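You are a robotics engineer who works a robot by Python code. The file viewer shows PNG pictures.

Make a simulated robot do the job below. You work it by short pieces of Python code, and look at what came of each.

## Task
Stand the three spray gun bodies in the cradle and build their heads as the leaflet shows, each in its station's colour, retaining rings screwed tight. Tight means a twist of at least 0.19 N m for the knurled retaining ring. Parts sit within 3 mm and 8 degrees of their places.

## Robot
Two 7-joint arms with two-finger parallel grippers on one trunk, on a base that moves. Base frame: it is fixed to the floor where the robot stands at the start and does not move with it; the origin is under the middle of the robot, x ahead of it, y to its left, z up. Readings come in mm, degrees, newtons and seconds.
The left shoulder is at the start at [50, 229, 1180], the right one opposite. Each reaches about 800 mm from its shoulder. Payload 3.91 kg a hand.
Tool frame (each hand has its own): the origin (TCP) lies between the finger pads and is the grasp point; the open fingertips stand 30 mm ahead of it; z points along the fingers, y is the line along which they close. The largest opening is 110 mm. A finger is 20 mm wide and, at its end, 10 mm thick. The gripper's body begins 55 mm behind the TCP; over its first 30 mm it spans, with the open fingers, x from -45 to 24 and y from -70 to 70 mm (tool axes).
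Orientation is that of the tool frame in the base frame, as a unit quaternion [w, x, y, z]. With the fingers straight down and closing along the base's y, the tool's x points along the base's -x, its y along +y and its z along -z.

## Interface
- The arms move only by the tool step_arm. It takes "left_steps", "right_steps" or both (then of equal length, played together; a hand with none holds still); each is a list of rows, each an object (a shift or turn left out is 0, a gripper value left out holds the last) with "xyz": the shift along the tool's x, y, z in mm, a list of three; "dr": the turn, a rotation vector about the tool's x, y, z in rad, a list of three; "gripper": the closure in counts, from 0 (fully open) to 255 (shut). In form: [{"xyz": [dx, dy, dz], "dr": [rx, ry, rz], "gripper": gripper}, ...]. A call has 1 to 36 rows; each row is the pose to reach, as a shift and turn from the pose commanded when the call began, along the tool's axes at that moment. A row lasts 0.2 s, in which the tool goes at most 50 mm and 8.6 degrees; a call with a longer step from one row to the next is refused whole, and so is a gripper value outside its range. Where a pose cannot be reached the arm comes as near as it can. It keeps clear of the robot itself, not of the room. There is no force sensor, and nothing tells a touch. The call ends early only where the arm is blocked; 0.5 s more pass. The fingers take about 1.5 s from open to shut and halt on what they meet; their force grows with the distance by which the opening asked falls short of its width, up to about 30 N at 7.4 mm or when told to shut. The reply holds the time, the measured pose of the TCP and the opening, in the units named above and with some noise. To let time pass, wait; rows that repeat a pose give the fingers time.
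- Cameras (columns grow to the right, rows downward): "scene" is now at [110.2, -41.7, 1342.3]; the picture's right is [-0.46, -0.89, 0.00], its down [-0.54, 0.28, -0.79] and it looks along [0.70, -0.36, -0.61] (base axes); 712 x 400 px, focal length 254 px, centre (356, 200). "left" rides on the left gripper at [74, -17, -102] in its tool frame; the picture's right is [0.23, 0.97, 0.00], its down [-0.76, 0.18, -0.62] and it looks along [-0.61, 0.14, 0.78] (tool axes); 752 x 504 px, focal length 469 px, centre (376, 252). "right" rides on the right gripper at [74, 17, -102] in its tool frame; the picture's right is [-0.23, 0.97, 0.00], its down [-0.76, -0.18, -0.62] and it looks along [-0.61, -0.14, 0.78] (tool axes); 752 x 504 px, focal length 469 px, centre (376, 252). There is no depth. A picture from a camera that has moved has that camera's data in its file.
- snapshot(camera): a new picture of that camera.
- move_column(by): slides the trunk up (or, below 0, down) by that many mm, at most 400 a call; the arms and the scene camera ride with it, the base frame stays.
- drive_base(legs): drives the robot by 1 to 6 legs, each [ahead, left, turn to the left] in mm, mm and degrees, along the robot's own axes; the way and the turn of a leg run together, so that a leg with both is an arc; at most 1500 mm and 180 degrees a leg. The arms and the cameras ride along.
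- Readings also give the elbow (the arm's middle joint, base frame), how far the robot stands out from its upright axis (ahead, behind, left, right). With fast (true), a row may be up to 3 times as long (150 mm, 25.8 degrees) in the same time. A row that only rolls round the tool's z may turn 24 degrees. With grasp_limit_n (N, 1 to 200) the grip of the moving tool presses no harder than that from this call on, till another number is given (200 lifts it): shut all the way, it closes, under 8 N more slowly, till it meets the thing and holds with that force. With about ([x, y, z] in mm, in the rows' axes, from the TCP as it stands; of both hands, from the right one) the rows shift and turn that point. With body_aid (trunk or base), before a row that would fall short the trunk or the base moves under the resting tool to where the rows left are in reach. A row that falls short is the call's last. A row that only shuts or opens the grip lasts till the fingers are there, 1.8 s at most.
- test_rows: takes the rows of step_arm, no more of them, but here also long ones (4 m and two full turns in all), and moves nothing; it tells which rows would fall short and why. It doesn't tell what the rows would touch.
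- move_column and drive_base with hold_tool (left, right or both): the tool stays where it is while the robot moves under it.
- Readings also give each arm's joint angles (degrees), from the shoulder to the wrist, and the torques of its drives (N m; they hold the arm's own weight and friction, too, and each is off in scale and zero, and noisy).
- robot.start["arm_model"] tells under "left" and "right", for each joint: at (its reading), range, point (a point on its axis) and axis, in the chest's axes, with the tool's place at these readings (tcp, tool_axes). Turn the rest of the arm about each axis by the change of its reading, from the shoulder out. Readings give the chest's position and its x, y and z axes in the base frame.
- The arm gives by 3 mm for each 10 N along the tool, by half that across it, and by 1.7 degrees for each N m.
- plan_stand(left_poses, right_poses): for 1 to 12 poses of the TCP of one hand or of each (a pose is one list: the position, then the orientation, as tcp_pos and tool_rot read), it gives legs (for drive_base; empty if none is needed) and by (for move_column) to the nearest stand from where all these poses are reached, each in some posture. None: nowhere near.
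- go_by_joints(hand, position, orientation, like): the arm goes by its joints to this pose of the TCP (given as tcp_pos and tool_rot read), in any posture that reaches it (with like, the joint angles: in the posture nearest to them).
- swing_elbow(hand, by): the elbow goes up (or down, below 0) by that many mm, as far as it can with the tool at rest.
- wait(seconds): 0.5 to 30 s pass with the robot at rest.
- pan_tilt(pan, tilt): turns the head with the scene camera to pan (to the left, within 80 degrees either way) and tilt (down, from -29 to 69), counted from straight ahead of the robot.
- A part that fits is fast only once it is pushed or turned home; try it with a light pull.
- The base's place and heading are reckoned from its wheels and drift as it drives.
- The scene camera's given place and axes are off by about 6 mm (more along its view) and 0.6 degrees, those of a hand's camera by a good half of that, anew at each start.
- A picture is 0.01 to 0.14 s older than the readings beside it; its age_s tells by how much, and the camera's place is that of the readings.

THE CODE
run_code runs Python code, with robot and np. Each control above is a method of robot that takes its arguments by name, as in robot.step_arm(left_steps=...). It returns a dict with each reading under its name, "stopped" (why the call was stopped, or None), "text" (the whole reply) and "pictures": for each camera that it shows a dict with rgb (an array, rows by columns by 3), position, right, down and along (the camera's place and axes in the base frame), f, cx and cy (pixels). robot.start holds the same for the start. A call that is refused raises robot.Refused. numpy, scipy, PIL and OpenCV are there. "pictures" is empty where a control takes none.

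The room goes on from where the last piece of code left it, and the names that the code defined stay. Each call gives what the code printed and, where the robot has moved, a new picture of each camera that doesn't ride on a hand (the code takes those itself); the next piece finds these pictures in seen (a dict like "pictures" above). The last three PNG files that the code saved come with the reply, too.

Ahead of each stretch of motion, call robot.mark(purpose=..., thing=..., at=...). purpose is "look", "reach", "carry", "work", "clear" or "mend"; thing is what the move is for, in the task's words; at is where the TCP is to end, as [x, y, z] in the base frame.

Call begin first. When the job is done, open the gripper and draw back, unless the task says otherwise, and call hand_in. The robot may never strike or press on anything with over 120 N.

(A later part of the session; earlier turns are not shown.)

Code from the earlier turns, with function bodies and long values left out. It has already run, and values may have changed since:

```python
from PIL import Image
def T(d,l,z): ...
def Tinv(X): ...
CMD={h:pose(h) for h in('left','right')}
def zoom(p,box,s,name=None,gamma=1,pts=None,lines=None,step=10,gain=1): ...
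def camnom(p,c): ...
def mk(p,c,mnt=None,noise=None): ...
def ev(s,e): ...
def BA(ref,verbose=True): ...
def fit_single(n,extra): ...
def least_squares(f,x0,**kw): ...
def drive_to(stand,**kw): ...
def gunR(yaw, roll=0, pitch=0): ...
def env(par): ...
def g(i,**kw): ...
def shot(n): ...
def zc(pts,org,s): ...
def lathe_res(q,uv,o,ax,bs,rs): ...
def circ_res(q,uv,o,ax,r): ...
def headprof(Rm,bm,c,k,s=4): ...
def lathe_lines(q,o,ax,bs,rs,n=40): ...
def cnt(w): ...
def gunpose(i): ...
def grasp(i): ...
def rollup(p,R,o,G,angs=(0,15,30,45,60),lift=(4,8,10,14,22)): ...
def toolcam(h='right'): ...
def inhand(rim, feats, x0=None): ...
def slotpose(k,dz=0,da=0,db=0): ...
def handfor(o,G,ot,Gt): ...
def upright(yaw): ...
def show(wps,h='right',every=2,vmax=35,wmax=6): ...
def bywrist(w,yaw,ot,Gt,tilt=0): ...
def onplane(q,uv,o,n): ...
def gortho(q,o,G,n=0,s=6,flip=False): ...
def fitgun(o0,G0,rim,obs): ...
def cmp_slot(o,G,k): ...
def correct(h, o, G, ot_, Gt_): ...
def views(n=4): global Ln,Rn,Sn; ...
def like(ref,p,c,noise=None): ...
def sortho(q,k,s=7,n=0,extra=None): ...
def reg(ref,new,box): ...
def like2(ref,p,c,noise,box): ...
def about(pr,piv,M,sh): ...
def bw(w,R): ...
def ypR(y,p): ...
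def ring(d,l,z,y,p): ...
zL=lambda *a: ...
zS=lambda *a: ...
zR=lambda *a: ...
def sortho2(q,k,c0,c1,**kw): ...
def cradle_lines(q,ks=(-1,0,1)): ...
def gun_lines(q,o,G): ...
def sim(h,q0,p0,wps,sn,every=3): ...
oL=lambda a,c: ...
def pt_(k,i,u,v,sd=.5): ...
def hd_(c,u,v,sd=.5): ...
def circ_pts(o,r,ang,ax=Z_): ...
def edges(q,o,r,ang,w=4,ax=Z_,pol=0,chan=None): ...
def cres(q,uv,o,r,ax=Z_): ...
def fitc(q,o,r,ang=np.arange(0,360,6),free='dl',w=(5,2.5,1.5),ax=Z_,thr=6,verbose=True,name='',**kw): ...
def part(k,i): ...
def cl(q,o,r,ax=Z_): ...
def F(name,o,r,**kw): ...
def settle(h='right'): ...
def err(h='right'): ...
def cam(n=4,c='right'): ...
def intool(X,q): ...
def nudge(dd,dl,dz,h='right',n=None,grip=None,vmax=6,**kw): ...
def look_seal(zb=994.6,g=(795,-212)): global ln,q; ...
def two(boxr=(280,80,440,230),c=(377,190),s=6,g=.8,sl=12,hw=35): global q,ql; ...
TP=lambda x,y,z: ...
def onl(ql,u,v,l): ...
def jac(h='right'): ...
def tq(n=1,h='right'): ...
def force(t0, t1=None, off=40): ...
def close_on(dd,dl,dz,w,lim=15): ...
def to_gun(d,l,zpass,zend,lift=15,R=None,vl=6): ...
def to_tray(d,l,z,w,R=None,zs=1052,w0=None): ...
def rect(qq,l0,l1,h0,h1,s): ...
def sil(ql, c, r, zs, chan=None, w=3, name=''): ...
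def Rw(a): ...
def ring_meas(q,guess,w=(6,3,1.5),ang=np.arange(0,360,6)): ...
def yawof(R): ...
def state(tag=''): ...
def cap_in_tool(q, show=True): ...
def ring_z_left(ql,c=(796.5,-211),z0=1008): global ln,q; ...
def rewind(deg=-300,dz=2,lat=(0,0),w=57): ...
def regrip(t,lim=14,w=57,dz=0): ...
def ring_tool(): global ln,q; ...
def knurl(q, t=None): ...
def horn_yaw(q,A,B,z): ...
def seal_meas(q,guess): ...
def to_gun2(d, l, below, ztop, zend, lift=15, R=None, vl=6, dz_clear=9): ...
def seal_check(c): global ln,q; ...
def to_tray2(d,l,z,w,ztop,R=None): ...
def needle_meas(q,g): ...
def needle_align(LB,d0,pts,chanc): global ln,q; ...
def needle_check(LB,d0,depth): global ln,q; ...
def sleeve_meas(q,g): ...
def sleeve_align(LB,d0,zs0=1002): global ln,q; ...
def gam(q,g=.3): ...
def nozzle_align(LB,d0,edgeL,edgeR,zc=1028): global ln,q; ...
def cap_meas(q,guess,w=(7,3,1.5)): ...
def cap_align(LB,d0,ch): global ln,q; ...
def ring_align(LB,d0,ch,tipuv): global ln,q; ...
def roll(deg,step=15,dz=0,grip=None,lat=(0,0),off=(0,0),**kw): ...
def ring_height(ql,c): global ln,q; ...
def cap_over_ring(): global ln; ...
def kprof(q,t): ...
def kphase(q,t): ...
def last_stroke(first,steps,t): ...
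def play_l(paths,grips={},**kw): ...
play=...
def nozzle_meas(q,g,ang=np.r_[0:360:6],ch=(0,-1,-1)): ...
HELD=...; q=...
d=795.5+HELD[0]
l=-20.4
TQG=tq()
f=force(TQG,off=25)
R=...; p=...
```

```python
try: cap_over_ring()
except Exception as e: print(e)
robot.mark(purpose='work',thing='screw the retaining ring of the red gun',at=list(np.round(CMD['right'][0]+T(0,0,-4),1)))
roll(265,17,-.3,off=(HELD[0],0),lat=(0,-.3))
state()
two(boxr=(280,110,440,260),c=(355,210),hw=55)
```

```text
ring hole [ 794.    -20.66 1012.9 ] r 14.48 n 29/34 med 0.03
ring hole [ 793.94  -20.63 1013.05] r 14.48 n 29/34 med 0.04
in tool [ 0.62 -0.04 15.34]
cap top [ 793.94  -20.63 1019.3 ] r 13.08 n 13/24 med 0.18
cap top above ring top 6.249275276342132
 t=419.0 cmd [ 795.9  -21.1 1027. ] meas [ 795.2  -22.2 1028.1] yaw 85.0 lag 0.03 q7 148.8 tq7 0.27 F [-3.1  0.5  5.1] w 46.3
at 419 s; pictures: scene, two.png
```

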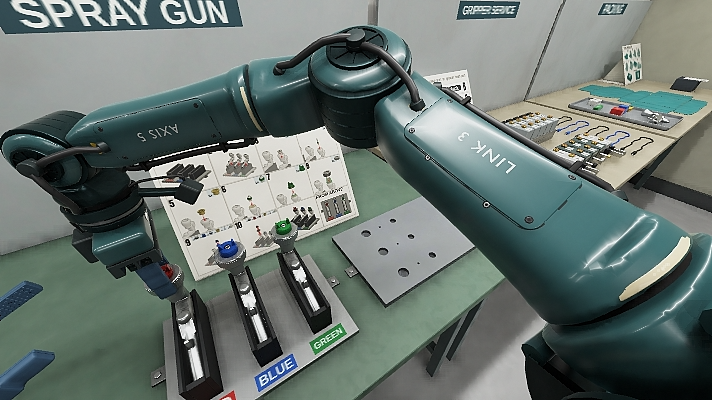

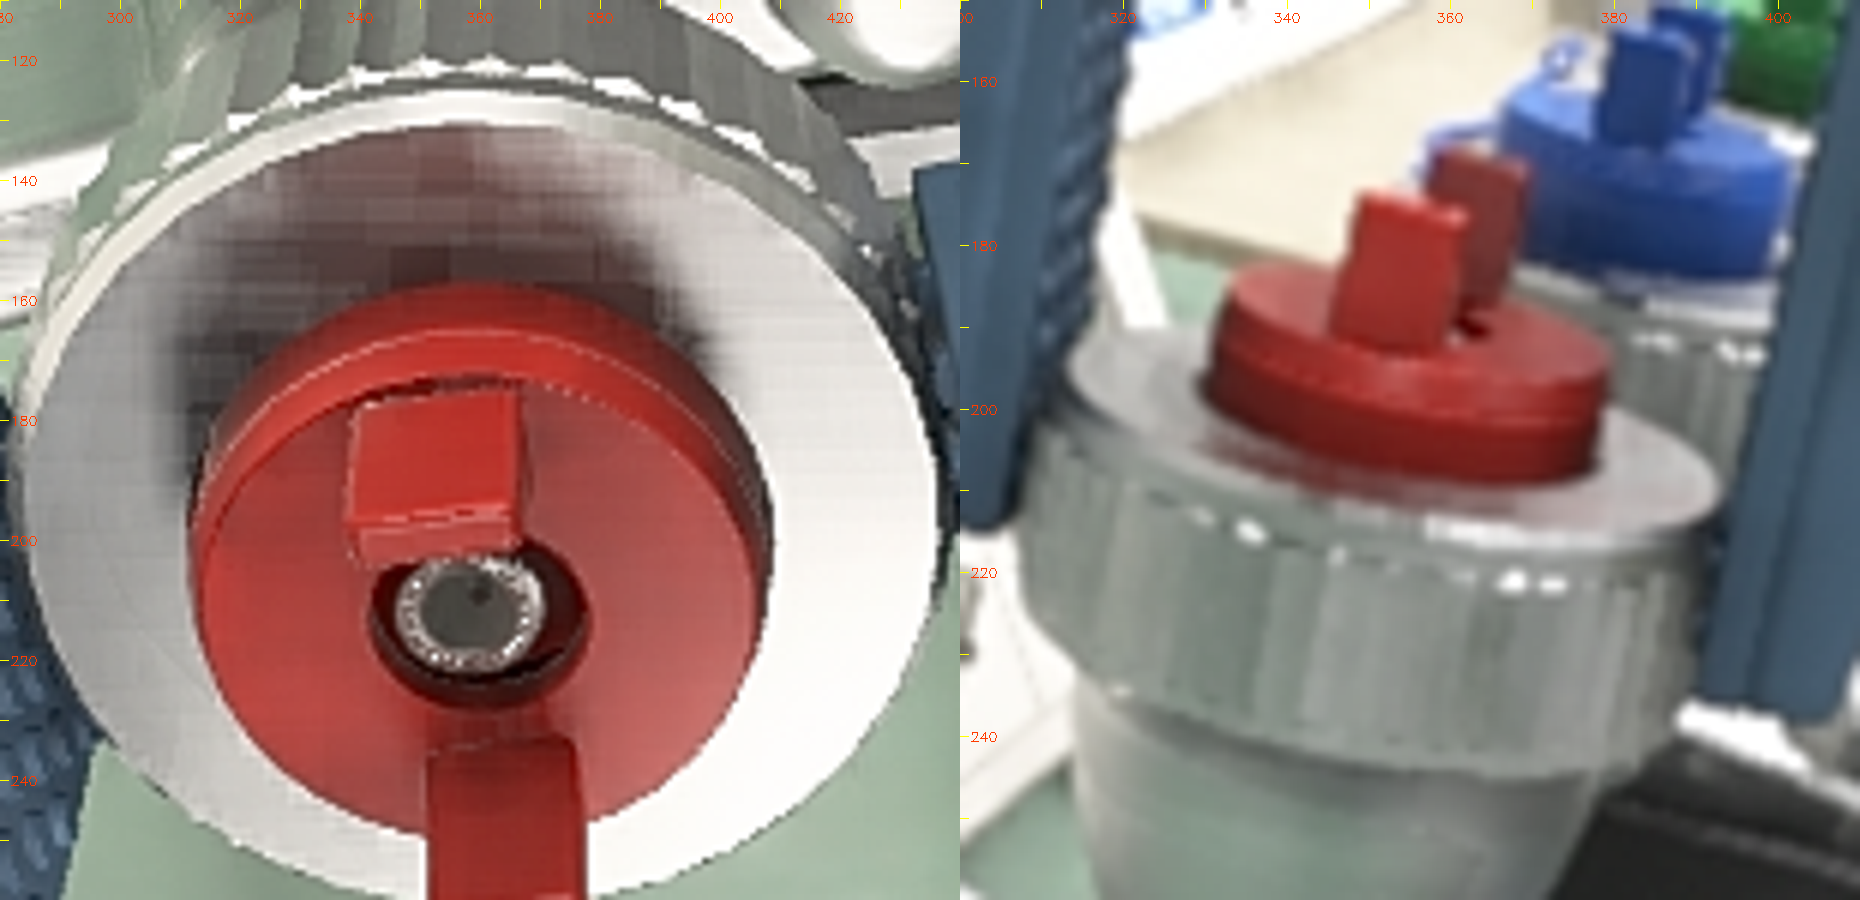

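```python
rewind(-285,1.4,lat=(-.4,0))
state()
t=ring_tool()
two(boxr=(280,110,440,270),c=(355,210),hw=55)
if np.hypot(t[0],t[1])<2.5 and 14.5<t[2]<19:
    regrip(np.array(t)*.6,lim=14);state()
    roll(285,17,-1.4);state()
    a=np.array(Image.open('two.png'));Image.fromarray(a).save('prev.png')
    two(boxr=(280,110,440,270),c=(355,210),hw=55)
```

```text
t=422.5 cmd [ 795.5  -21.1 1028.4] meas [ 793.6  -22.4 1027.1] yaw 160.0 lag 0.15 q7 -132.7 tq7 0.18 F [-0.3 -0.5  0.9] w 57.7
ring hole [ 793.23  -20.48 1011.6 ] r 14.48 n 33/34 med 0.04
ring hole [ 792.99  -20.49 1012.1 ] r 14.48 n 33/34 med 0.04
in tool [-0.    2.05 15.  ]
 t=423.8 cmd [ 795.   -19.7 1028.4] meas [ 794.3  -20.4 1026.9] yaw 160.0 lag -0.08 q7 -132.7 tq7 0.16 F [ 0.3 -0.8  0. ] w 45.4
 t=427.6 cmd [ 795.   -19.7 1027. ] meas [ 794.7  -22.  1027. ] yaw 85.0 lag -0.38 q7 149.1 tq7 0.26 F [-0.3  0.2  3.9] w 45.4
at 428 s; pictures: scene, prev.png, two.png
```

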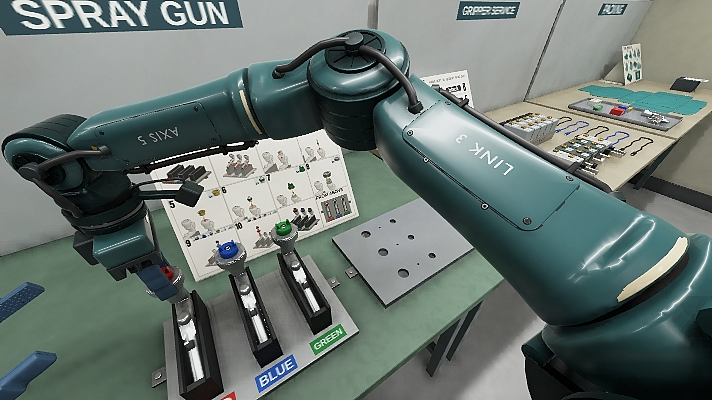

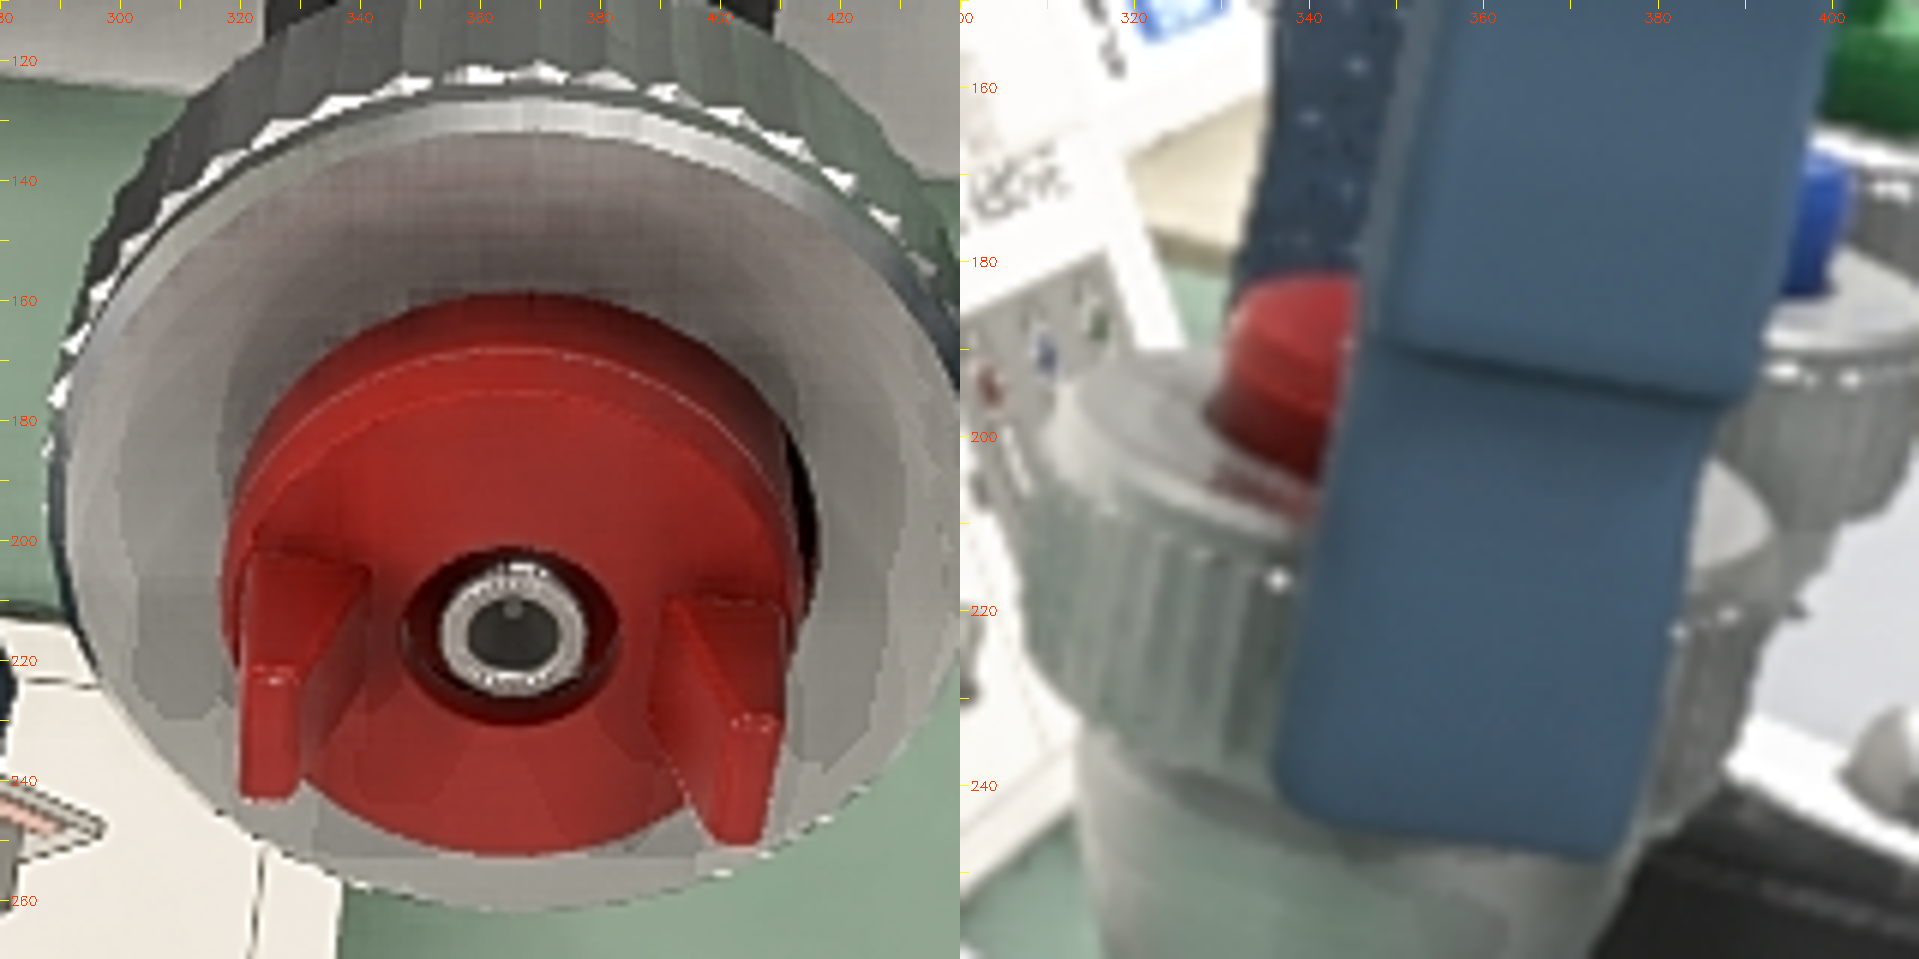

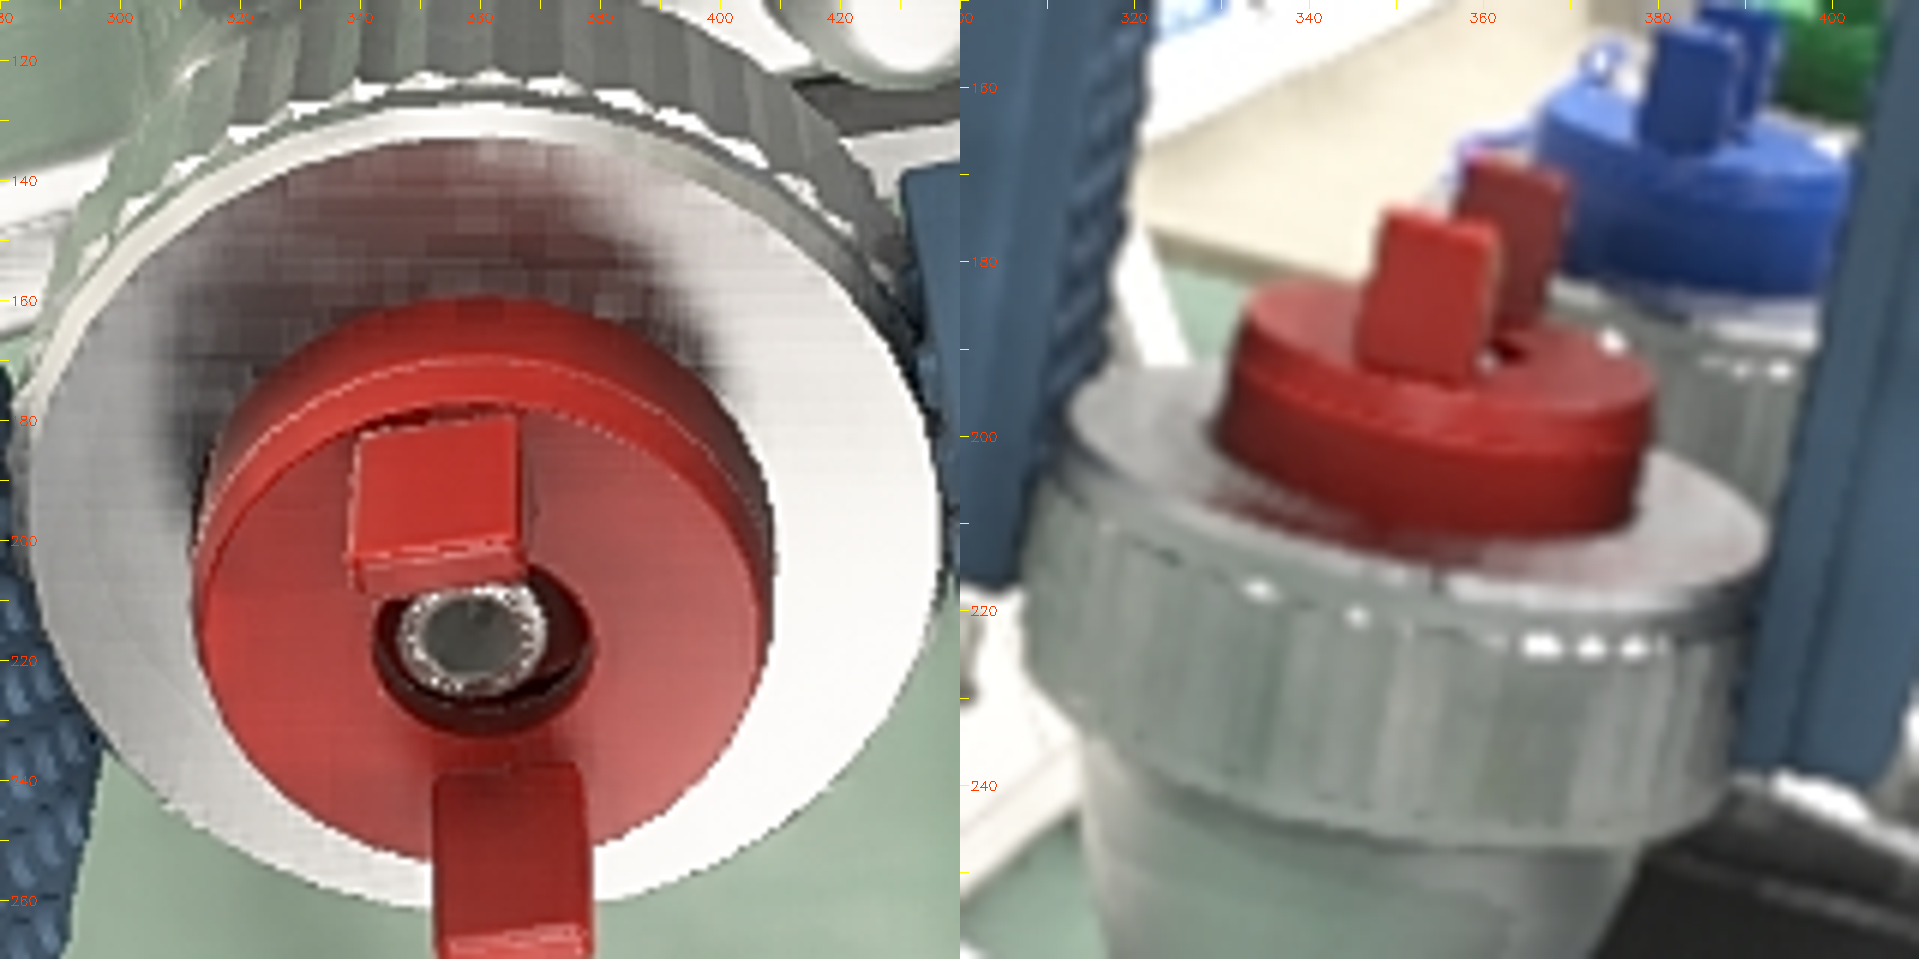

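```python
horn_yaw(q,[(339,202.7),(365,200),(366.5,206),(340.5,208.5)],[(353,267.5),(377.5,264.5),(378.5,270.5),(354,273.5)],Tinv(q['tcp'][0])[2]+1.5)
rewind(-285,0.6,lat=(.2,-.5))
state()
t=ring_tool()
two(boxr=(280,110,440,270),c=(355,210),hw=55)
if np.hypot(t[0],t[1])<2.5 and 14<t[2]<19:
    regrip(np.array(t)*.6,lim=14);state()
    roll(285,17,-1.4);state()
    a=np.array(Image.open('two.png'));Image.fromarray(a).save('prev.png')
    two(boxr=(280,120,440,280),c=(355,210),hw=55)
```

```text
mid [ 794.58  -22.04 1028.5 ] span 21.5 yaw -0.2 (ccw from above)
 t=431.2 cmd [ 795.2  -20.2 1027.6] meas [ 793.7  -22.3 1026.1] yaw 160.0 lag 0.15 q7 -132.5 tq7 0.2 F [-0.2 -0.2  0.8] w 57.2
ring hole [ 794.08  -21.28 1010.6 ] r 14.48 n 33/34 med 0.04
ring hole [ 794.19  -21.27 1010.38] r 14.48 n 33/34 med 0.04
in tool [-0.75  0.81 15.72]
 t=432.4 cmd [ 795.4  -19.3 1027.6] meas [ 793.5  -22.  1025.6] yaw 160.0 lag 0.03 q7 -132.5 tq7 0.21 F [-0.  -0.3  0.8] w 46.5
 t=436.3 cmd [ 795.4  -19.3 1026.2] meas [ 794.5  -21.  1024.6] yaw 85.0 lag -0.13 q7 149.0 tq7 0.25 F [-1.2 -0.1  0.6] w 46.5
at 436 s; pictures: scene, prev.png, two.png
```

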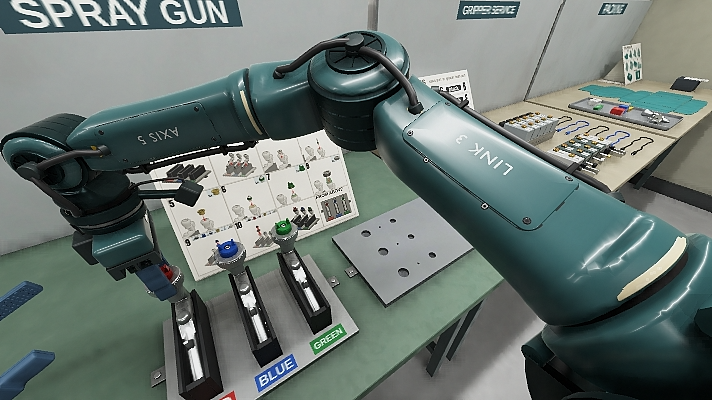

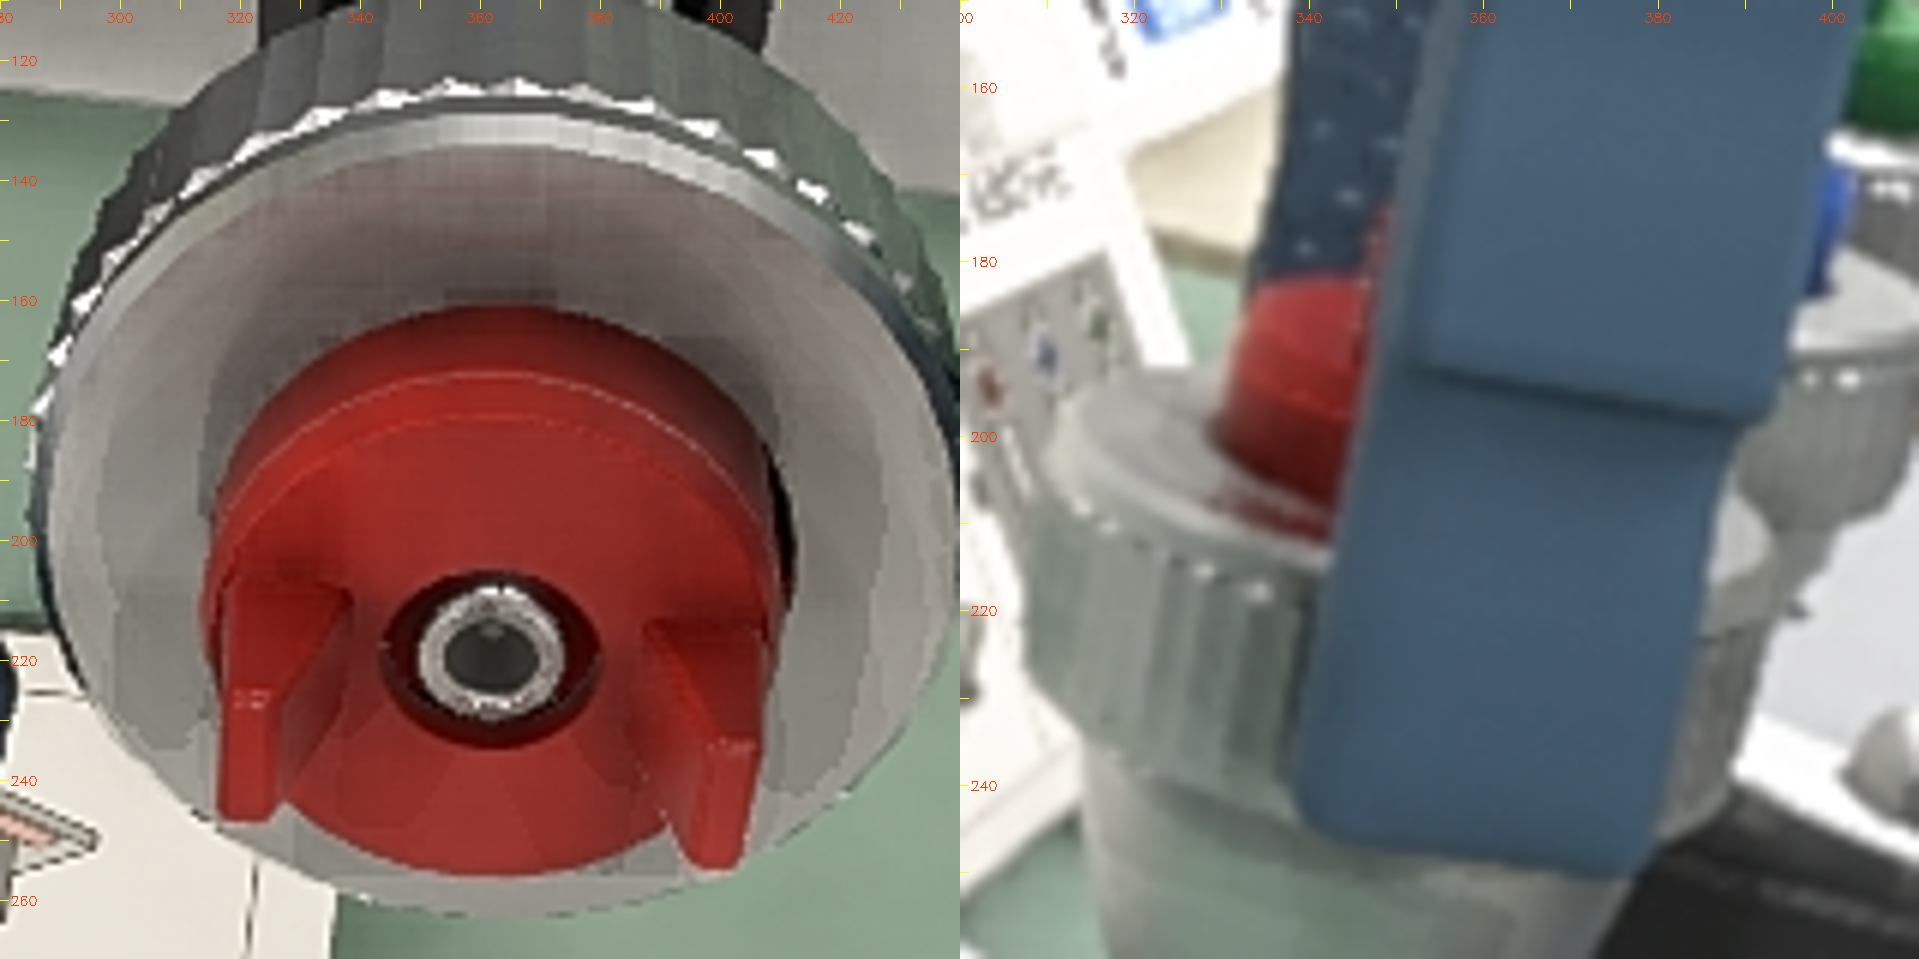

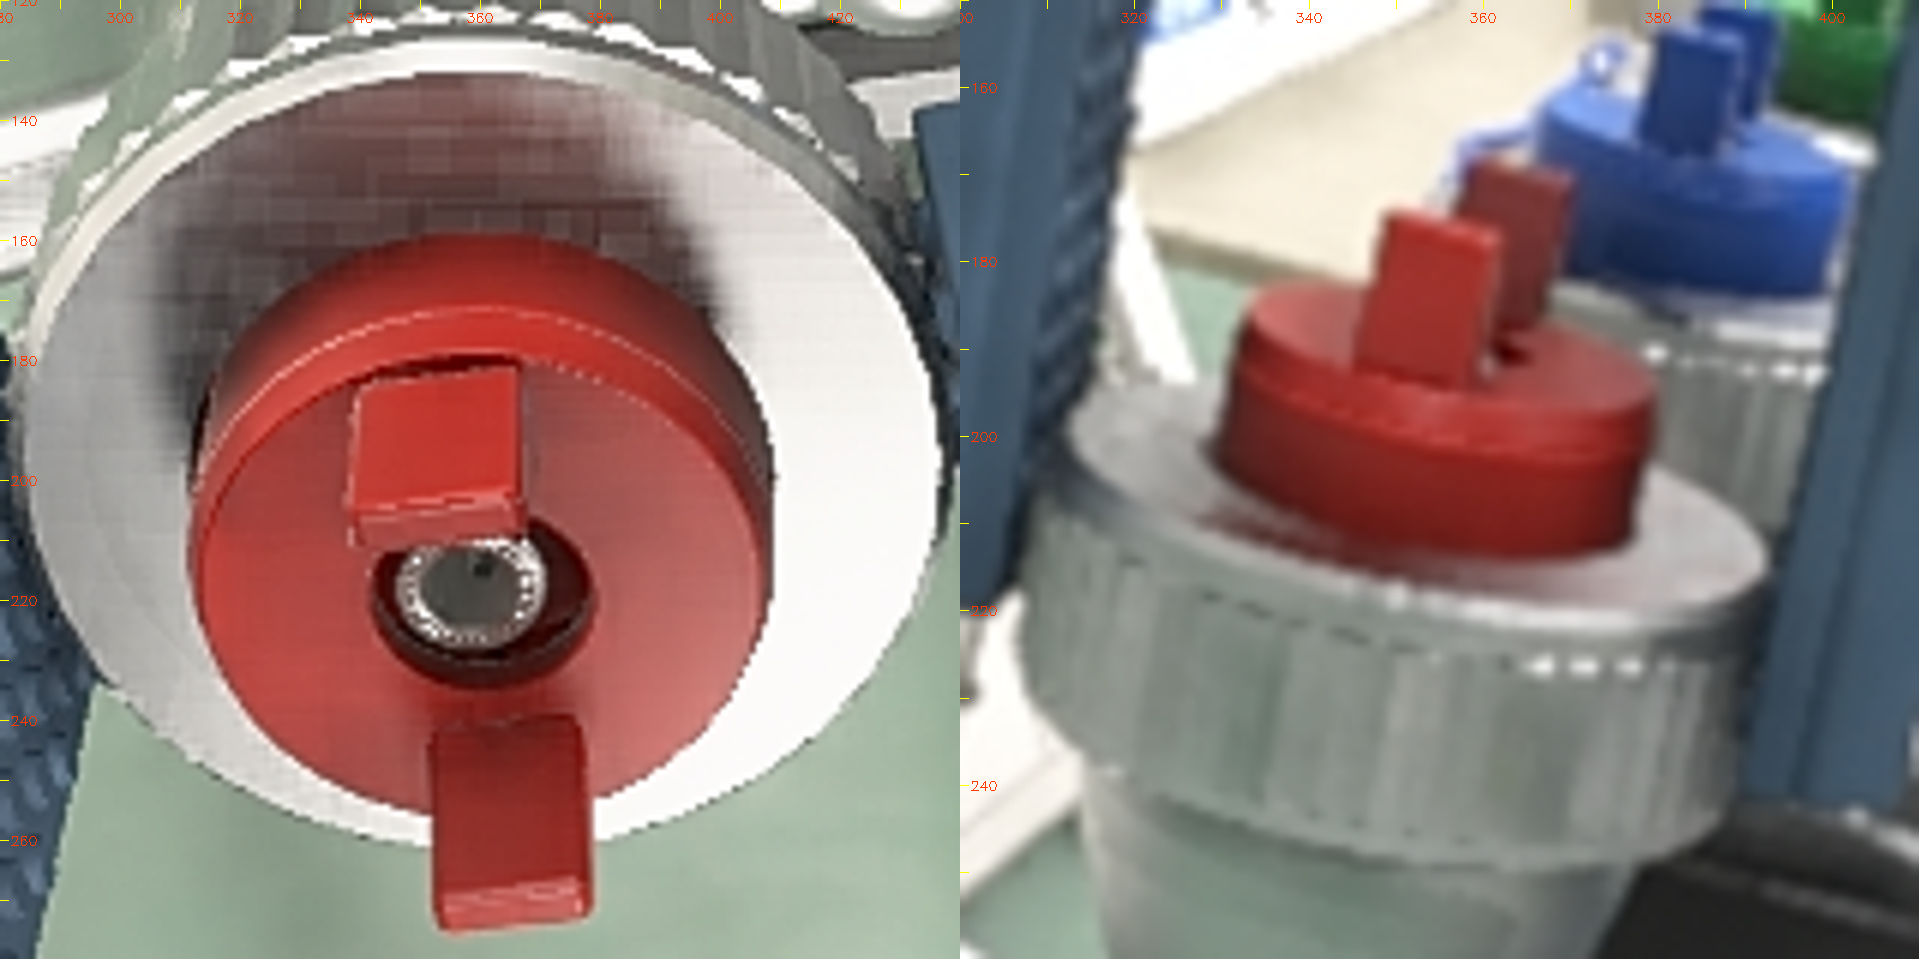

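```python
rewind(-285,0.5,lat=(0,-.3))
state()
t=ring_tool()
if np.hypot(t[0],t[1])<2.5 and 14<t[2]<19:
    regrip(np.array(t)*.6,lim=14);state()
    t=ring_tool()
    print(last_stroke(222,[12,12,12,12],t))
two(boxr=(280,120,440,280),c=(355,210),hw=55)
```

```text
t=439.9 cmd [ 795.4  -19.6 1026.7] meas [ 794.8  -21.2 1024.3] yaw 160.0 lag 0.26 q7 -132.8 tq7 0.19 F [-0.1 -0.3  1. ] w 56.7
ring hole [ 794.31  -21.28 1008.8 ] r 14.48 n 32/34 med 0.03
ring hole [ 794.15  -21.29 1009.15] r 14.48 n 32/34 med 0.03
in tool [ 0.7   0.17 15.15]
 t=440.9 cmd [ 794.9  -19.5 1026.7] meas [ 794.1  -20.7 1024.2] yaw 160.0 lag 0.26 q7 -132.6 tq7 0.19 F [ 0.2 -0.1  0.7] w 45.2
ring hole [ 794.33  -20.65 1008.7 ] r 14.48 n 32/34 med 0.04
ring hole [ 794.42  -20.65 1008.49] r 14.48 n 33/34 med 0.03
in tool [-0.29 -0.07 15.71]
 t=444.2 cmd [ 794.9  -19.5 1025.8] meas [ 794.   -21.3 1024.5] yaw 22.0 lag 0.14 q7 87.8 tq7 0.28 F [ 2.7  0.4 -1.2] w 45.2
   turned 222 knurl shift -0.03
 t=444.8 cmd [ 794.9  -19.5 1025.7] meas [ 794.1  -21.5 1024.1] yaw 34.0 lag 0.18 q7 99.5 tq7 0.44 F [ 1.6  1.9 -1.7] w 45.2
   turned 234 knurl shift 0.88
True
at 445 s; pictures: scene, two.png
```

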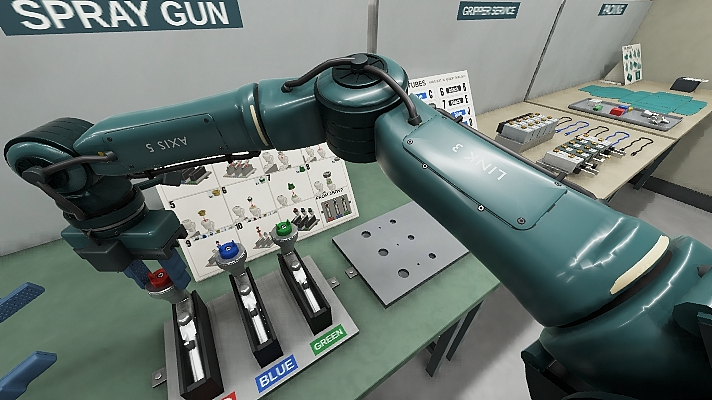

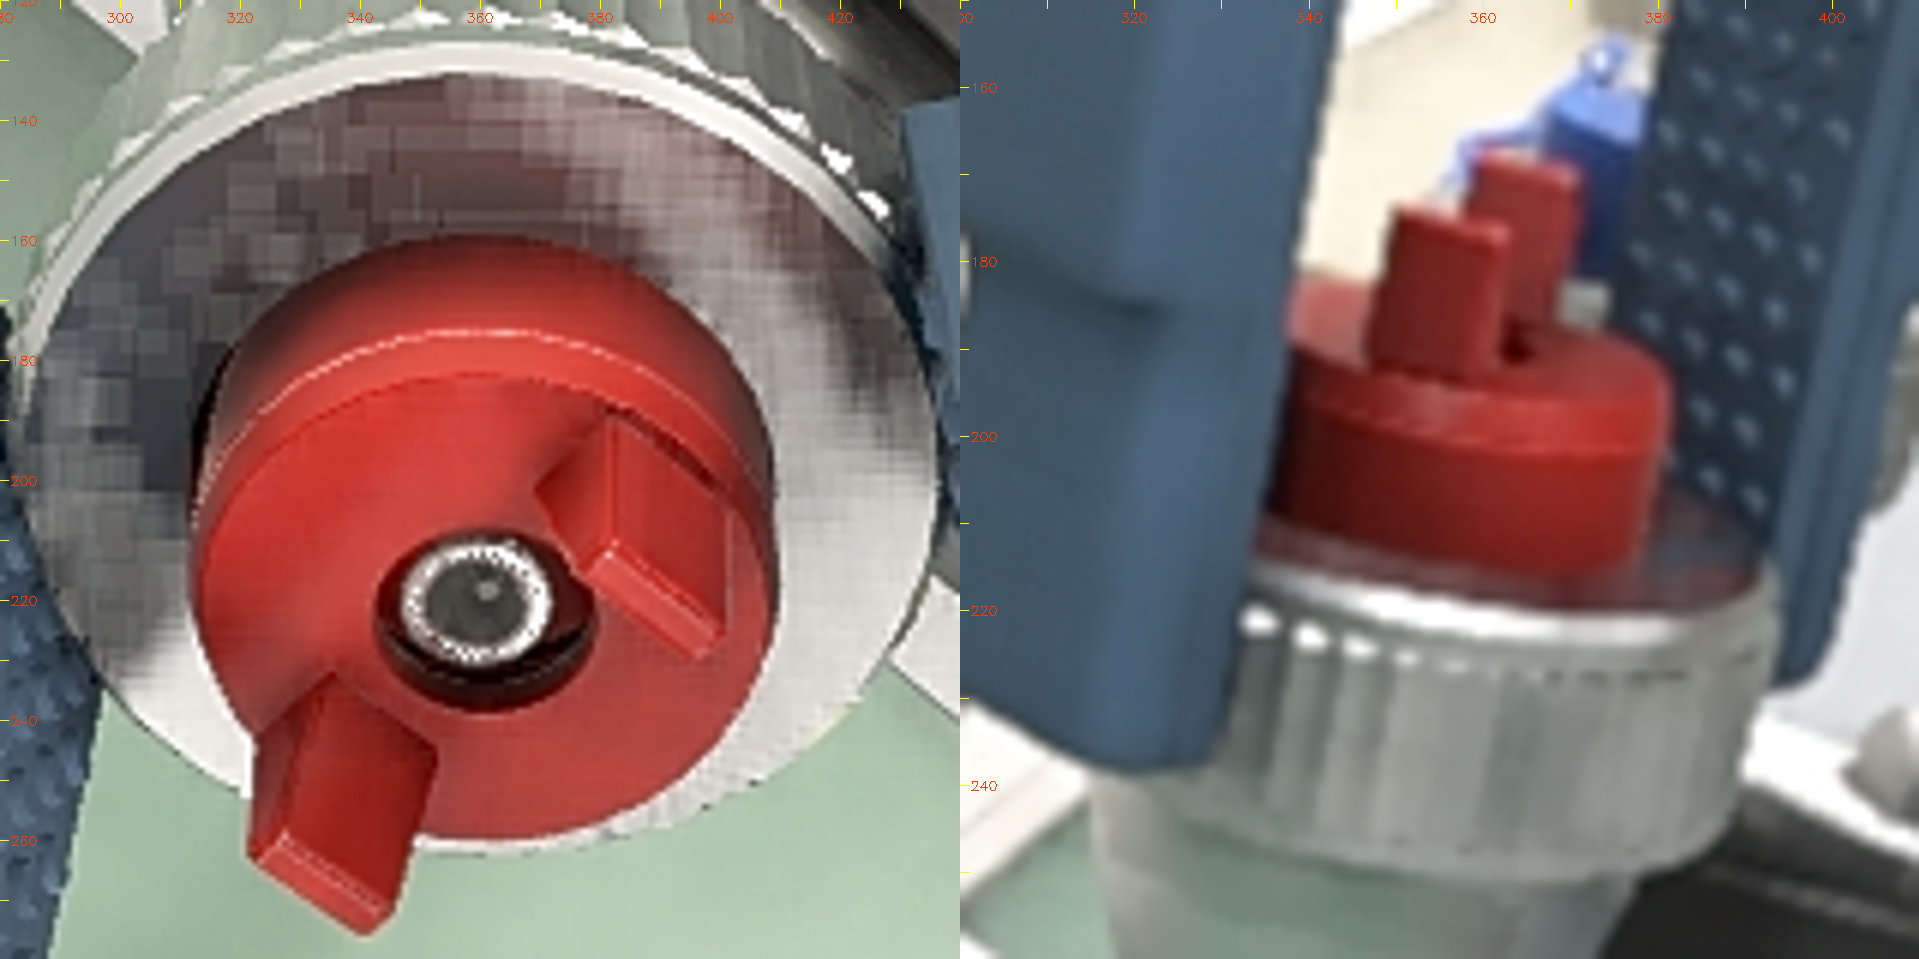

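```python
robot.mark(purpose='work',thing='tighten the retaining ring of the red gun',at=list(np.round(CMD['right'][0]+T(.3,0,-.6),1)))
p,R=CMD['right']
play({'right':[(p+T(.3,0,-.6),R)]},{'right':255},grasp_limit_n=200,quiet=True);state()
t=ring_tool();ph0=kphase(cam(2),t)
for i in range(7):
    roll(2.2,15,0);state()
    ph=kphase(cam(2),t);print('   knurl shift %.2f'%((ph-ph0+3.75)%7.5-3.75));ph0=ph
    if tq()[6]>.62: break
two(boxr=(280,120,440,280),c=(355,210),hw=55)
```

```text
t=445.2 cmd [ 795.2  -19.5 1025.1] meas [ 794.2  -21.5 1024.1] yaw 34.0 lag 0.18 q7 99.4 tq7 0.27 F [-0.   0.8  0. ] w 45.0
ring hole [ 794.32  -21.58 1008.6 ] r 14.48 n 31/34 med 0.05
ring hole [ 794.22  -21.46 1008.27] r 14.48 n 31/34 med 0.04
in tool [-0.05 -0.12 15.83]
 t=445.8 cmd [ 795.2  -19.5 1025.1] meas [ 794.2  -21.5 1024. ] yaw 36.2 lag 0.58 q7 101.2 tq7 0.46 F [-0.3  0.3  1. ] w 45.0
   knurl shift -0.07
 t=446.3 cmd [ 795.2  -19.5 1025.1] meas [ 794.2  -21.5 1024. ] yaw 38.4 lag 0.78 q7 103.2 tq7 0.47 F [-0.5  0.1  0.7] w 45.0
   knurl shift -0.01
 t=446.8 cmd [ 795.2  -19.5 1025.1] meas [ 794.1  -21.4 1024. ] yaw 40.6 lag 0.52 q7 105.6 tq7 0.52 F [ 1.6 -0.   0.3] w 45.0
   knurl shift 0.02
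 t=447.2 cmd [ 795.2  -19.5 1025.1] meas [ 794.1  -21.3 1024. ] yaw 42.8 lag 0.78 q7 107.4 tq7 0.5 F [-0.1 -0.4  0.9] w 45.0
   knurl shift 0.07
 t=447.6 cmd [ 795.2  -19.5 1025.1] meas [ 794.1  -21.3 1024. ] yaw 45.0 lag 0.66 q7 109.8 tq7 0.49 F [-0.3 -0.2  1. ] w 45.0
   knurl shift -0.07
 t=448.5 cmd [ 795.2  -19.5 1025.1] meas [ 794.2  -21.2 1024. ] yaw 47.2 lag 1.01 q7 111.6 tq7 0.58 F [-0.3  0.7 -4.8] w 45.0
   knurl shift -0.07
 t=449.6 cmd [ 795.2  -19.5 1025.1] meas [ 794.1  -20.9 1024.3] yaw 49.4 lag 1.08 q7 113.8 tq7 0.75 F [-0.7  0.2 -4.4] w 45.4
   knurl shift 1.97
at 450 s; pictures: scene, two.png
```

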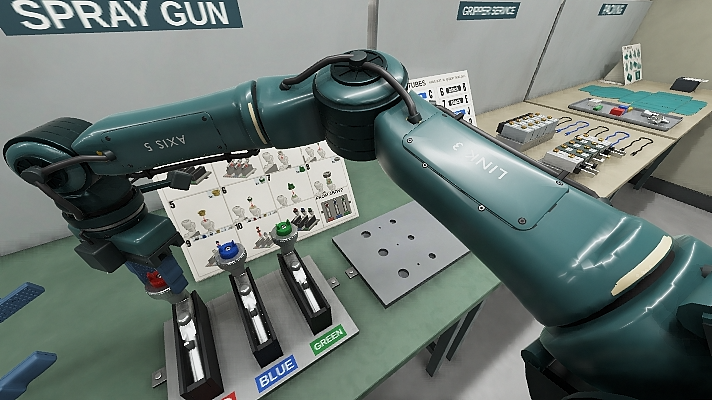

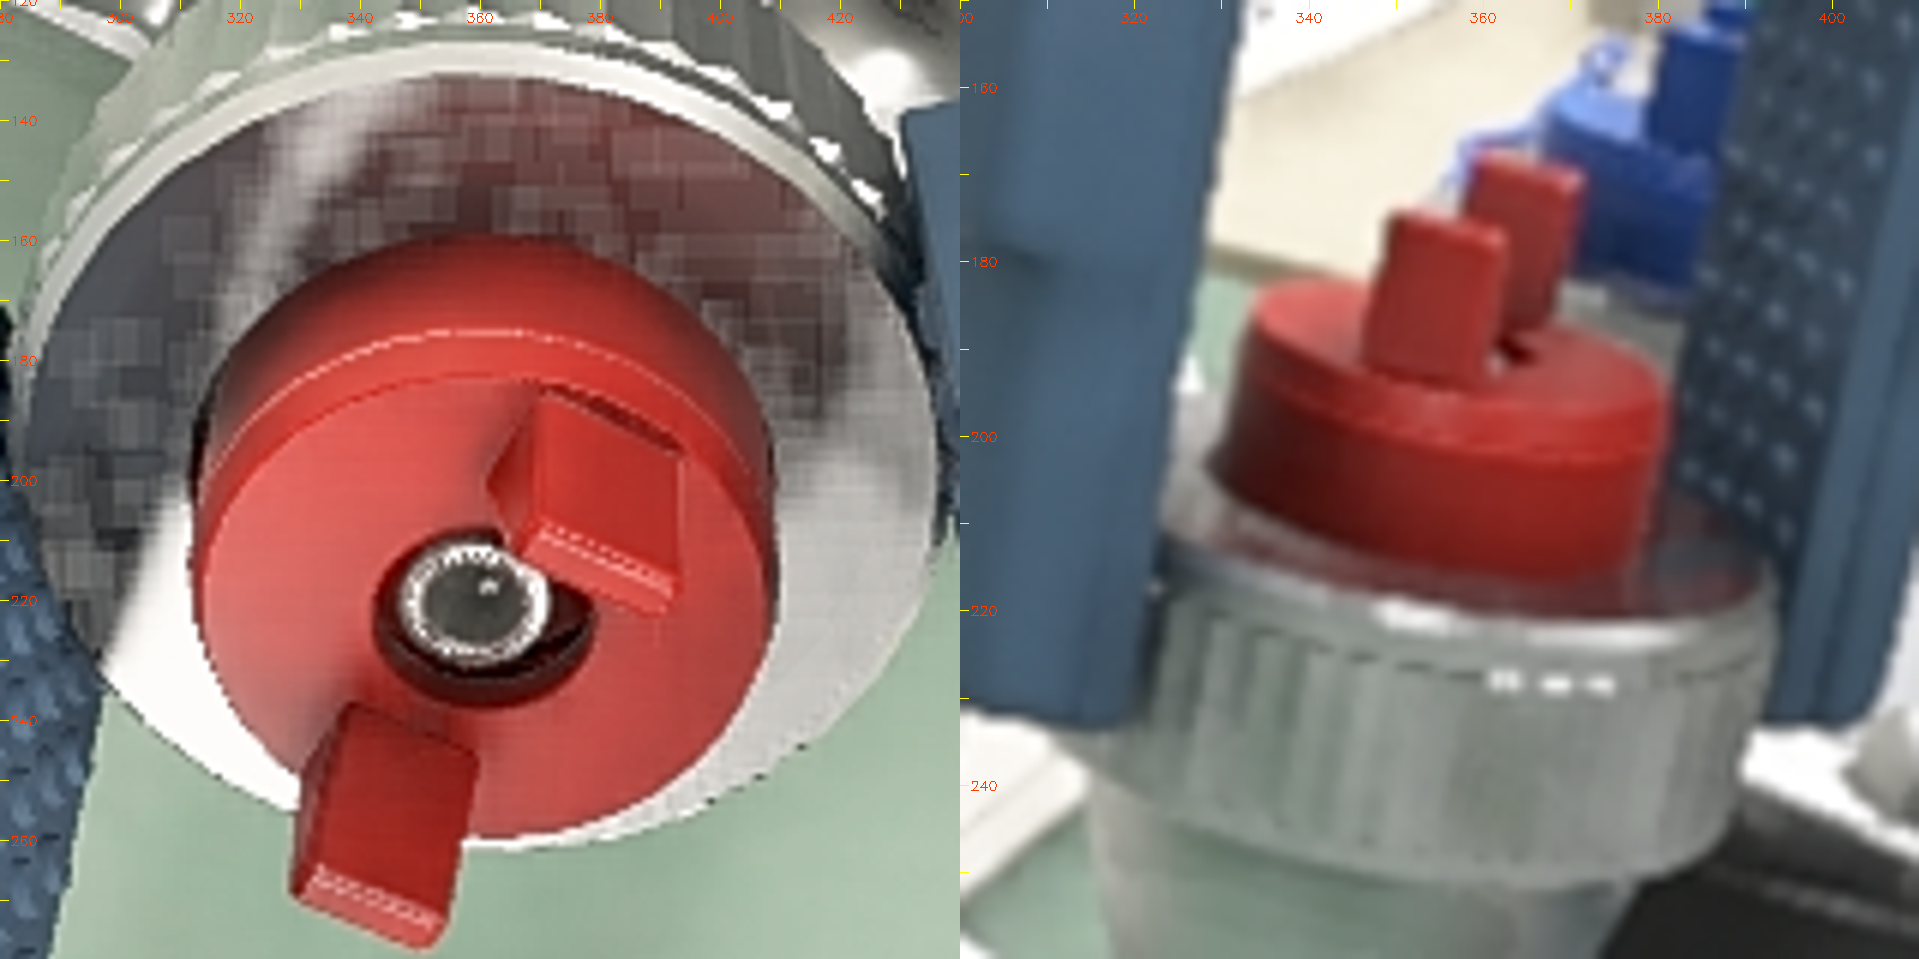

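```python
p,R=CMD['right']
robot.mark(purpose='clear',thing='retaining ring of the red gun',at=list(np.round(p+T(0,0,45),1)))
play({'right':[(p,R)]},{'right':cnt(60)},quiet=True);state()
two(boxr=(280,130,440,290),c=(355,205),hw=55)
cap_over_ring()
```

```text
t=450.9 cmd [ 795.2  -19.5 1025.1] meas [ 794.3  -21.  1024.4] yaw 49.4 lag 0.16 q7 114.7 tq7 0.2 F [-1.1  0.   1.4] w 59.9
ring hole [ 794.25  -21.37 1008.9 ] r 14.48 n 30/34 med 0.06
ring hole [ 794.05  -20.87 1007.71] r 14.48 n 30/34 med 0.06
in tool [-0.35  0.09 16.69]
cap top [ 794.05  -20.87 1018.67] r 13.08 n 14/24 med 0.07
cap top above ring top 10.959750843401252
at 451 s; pictures: scene, two.png
```

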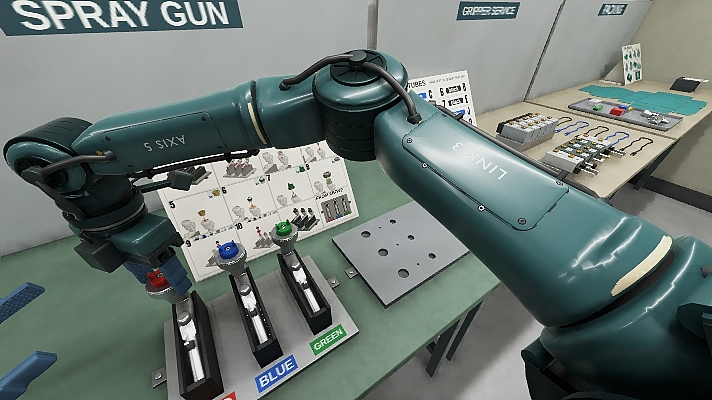

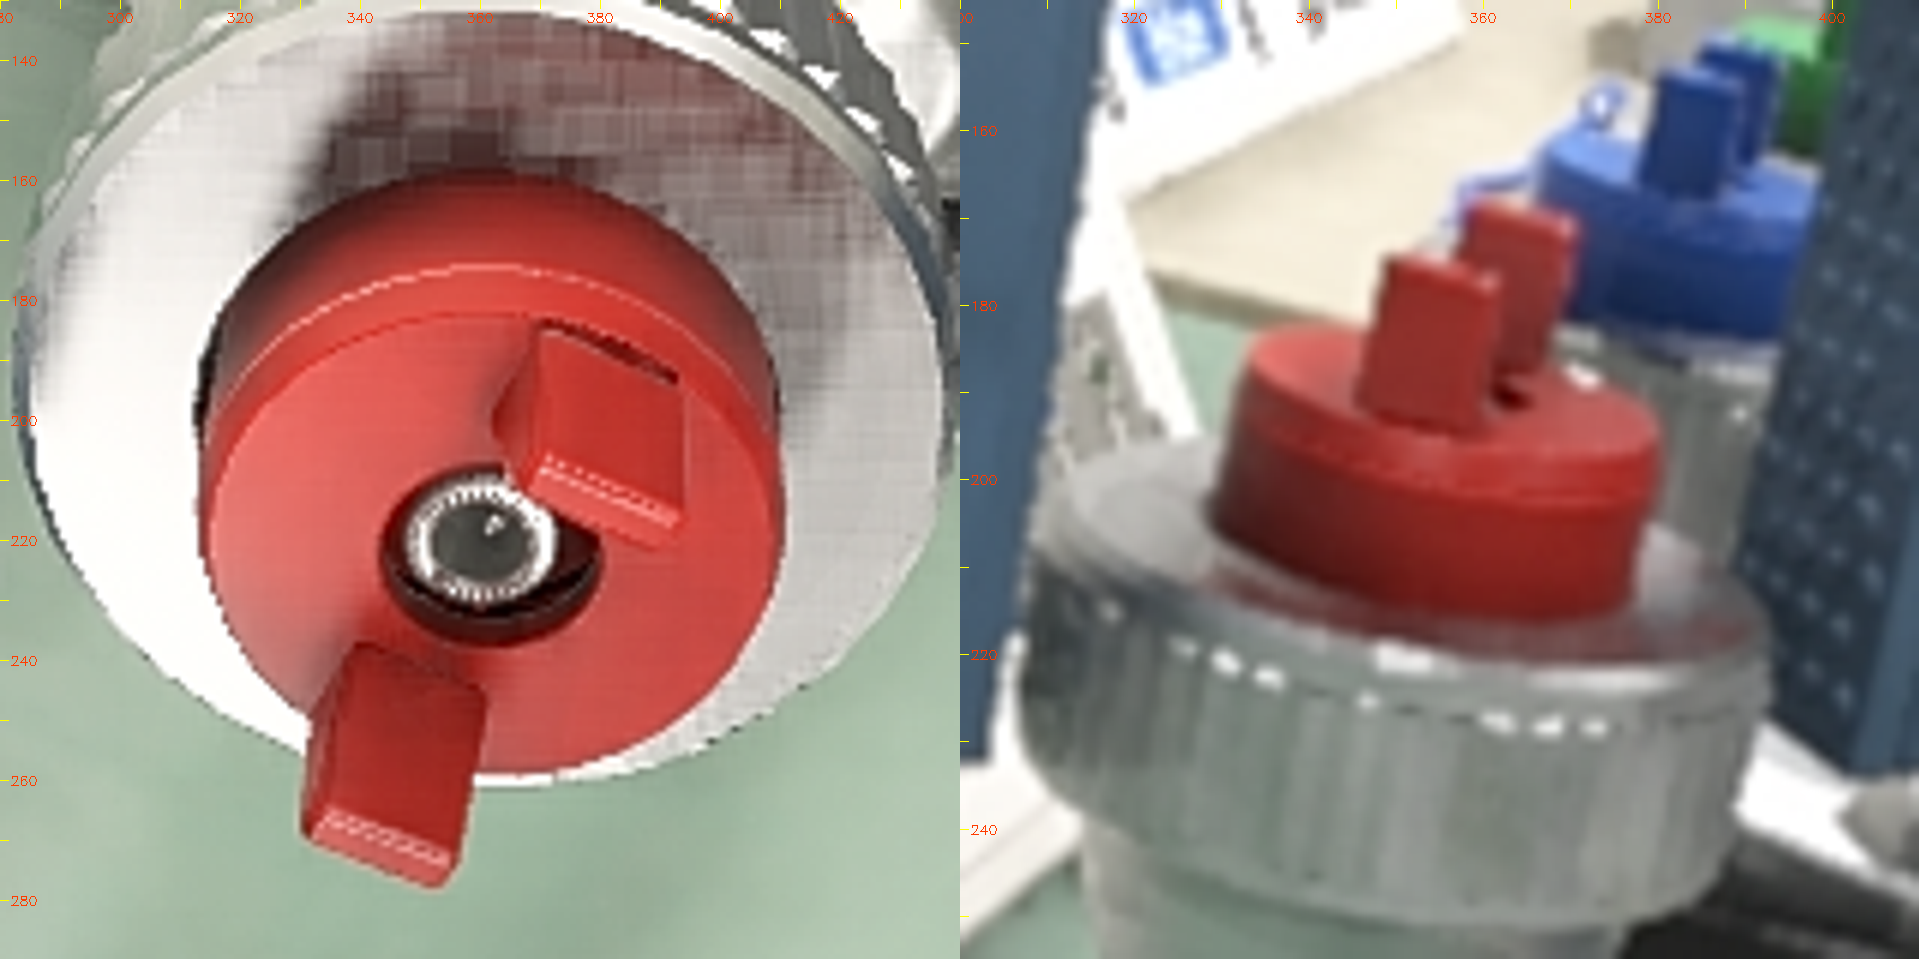

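```python
horn_yaw(q,[(370.5,207),(393.5,215.5),(390.5,221.5),(367,213)],[(334,264.5),(356,272),(353.5,277.7),(331.5,270)],Tinv(q['tcp'][0])[2]+4.0)
pR,RR=CMD['right'];pL,RL=CMD['left'];c=Tinv(pR);cL=Tinv(pL);print(c,cL,yawof(RR))
```

```text
mid [ 793.86  -21.38 1028.4 ] span 21.0 yaw -0.3 (ccw from above)
[ 795.18  -19.46 1025.12] [ 759.58  112.45 1037.71] 49.400000000000034
at 451 s; pictures: none, as the robot has not moved
```

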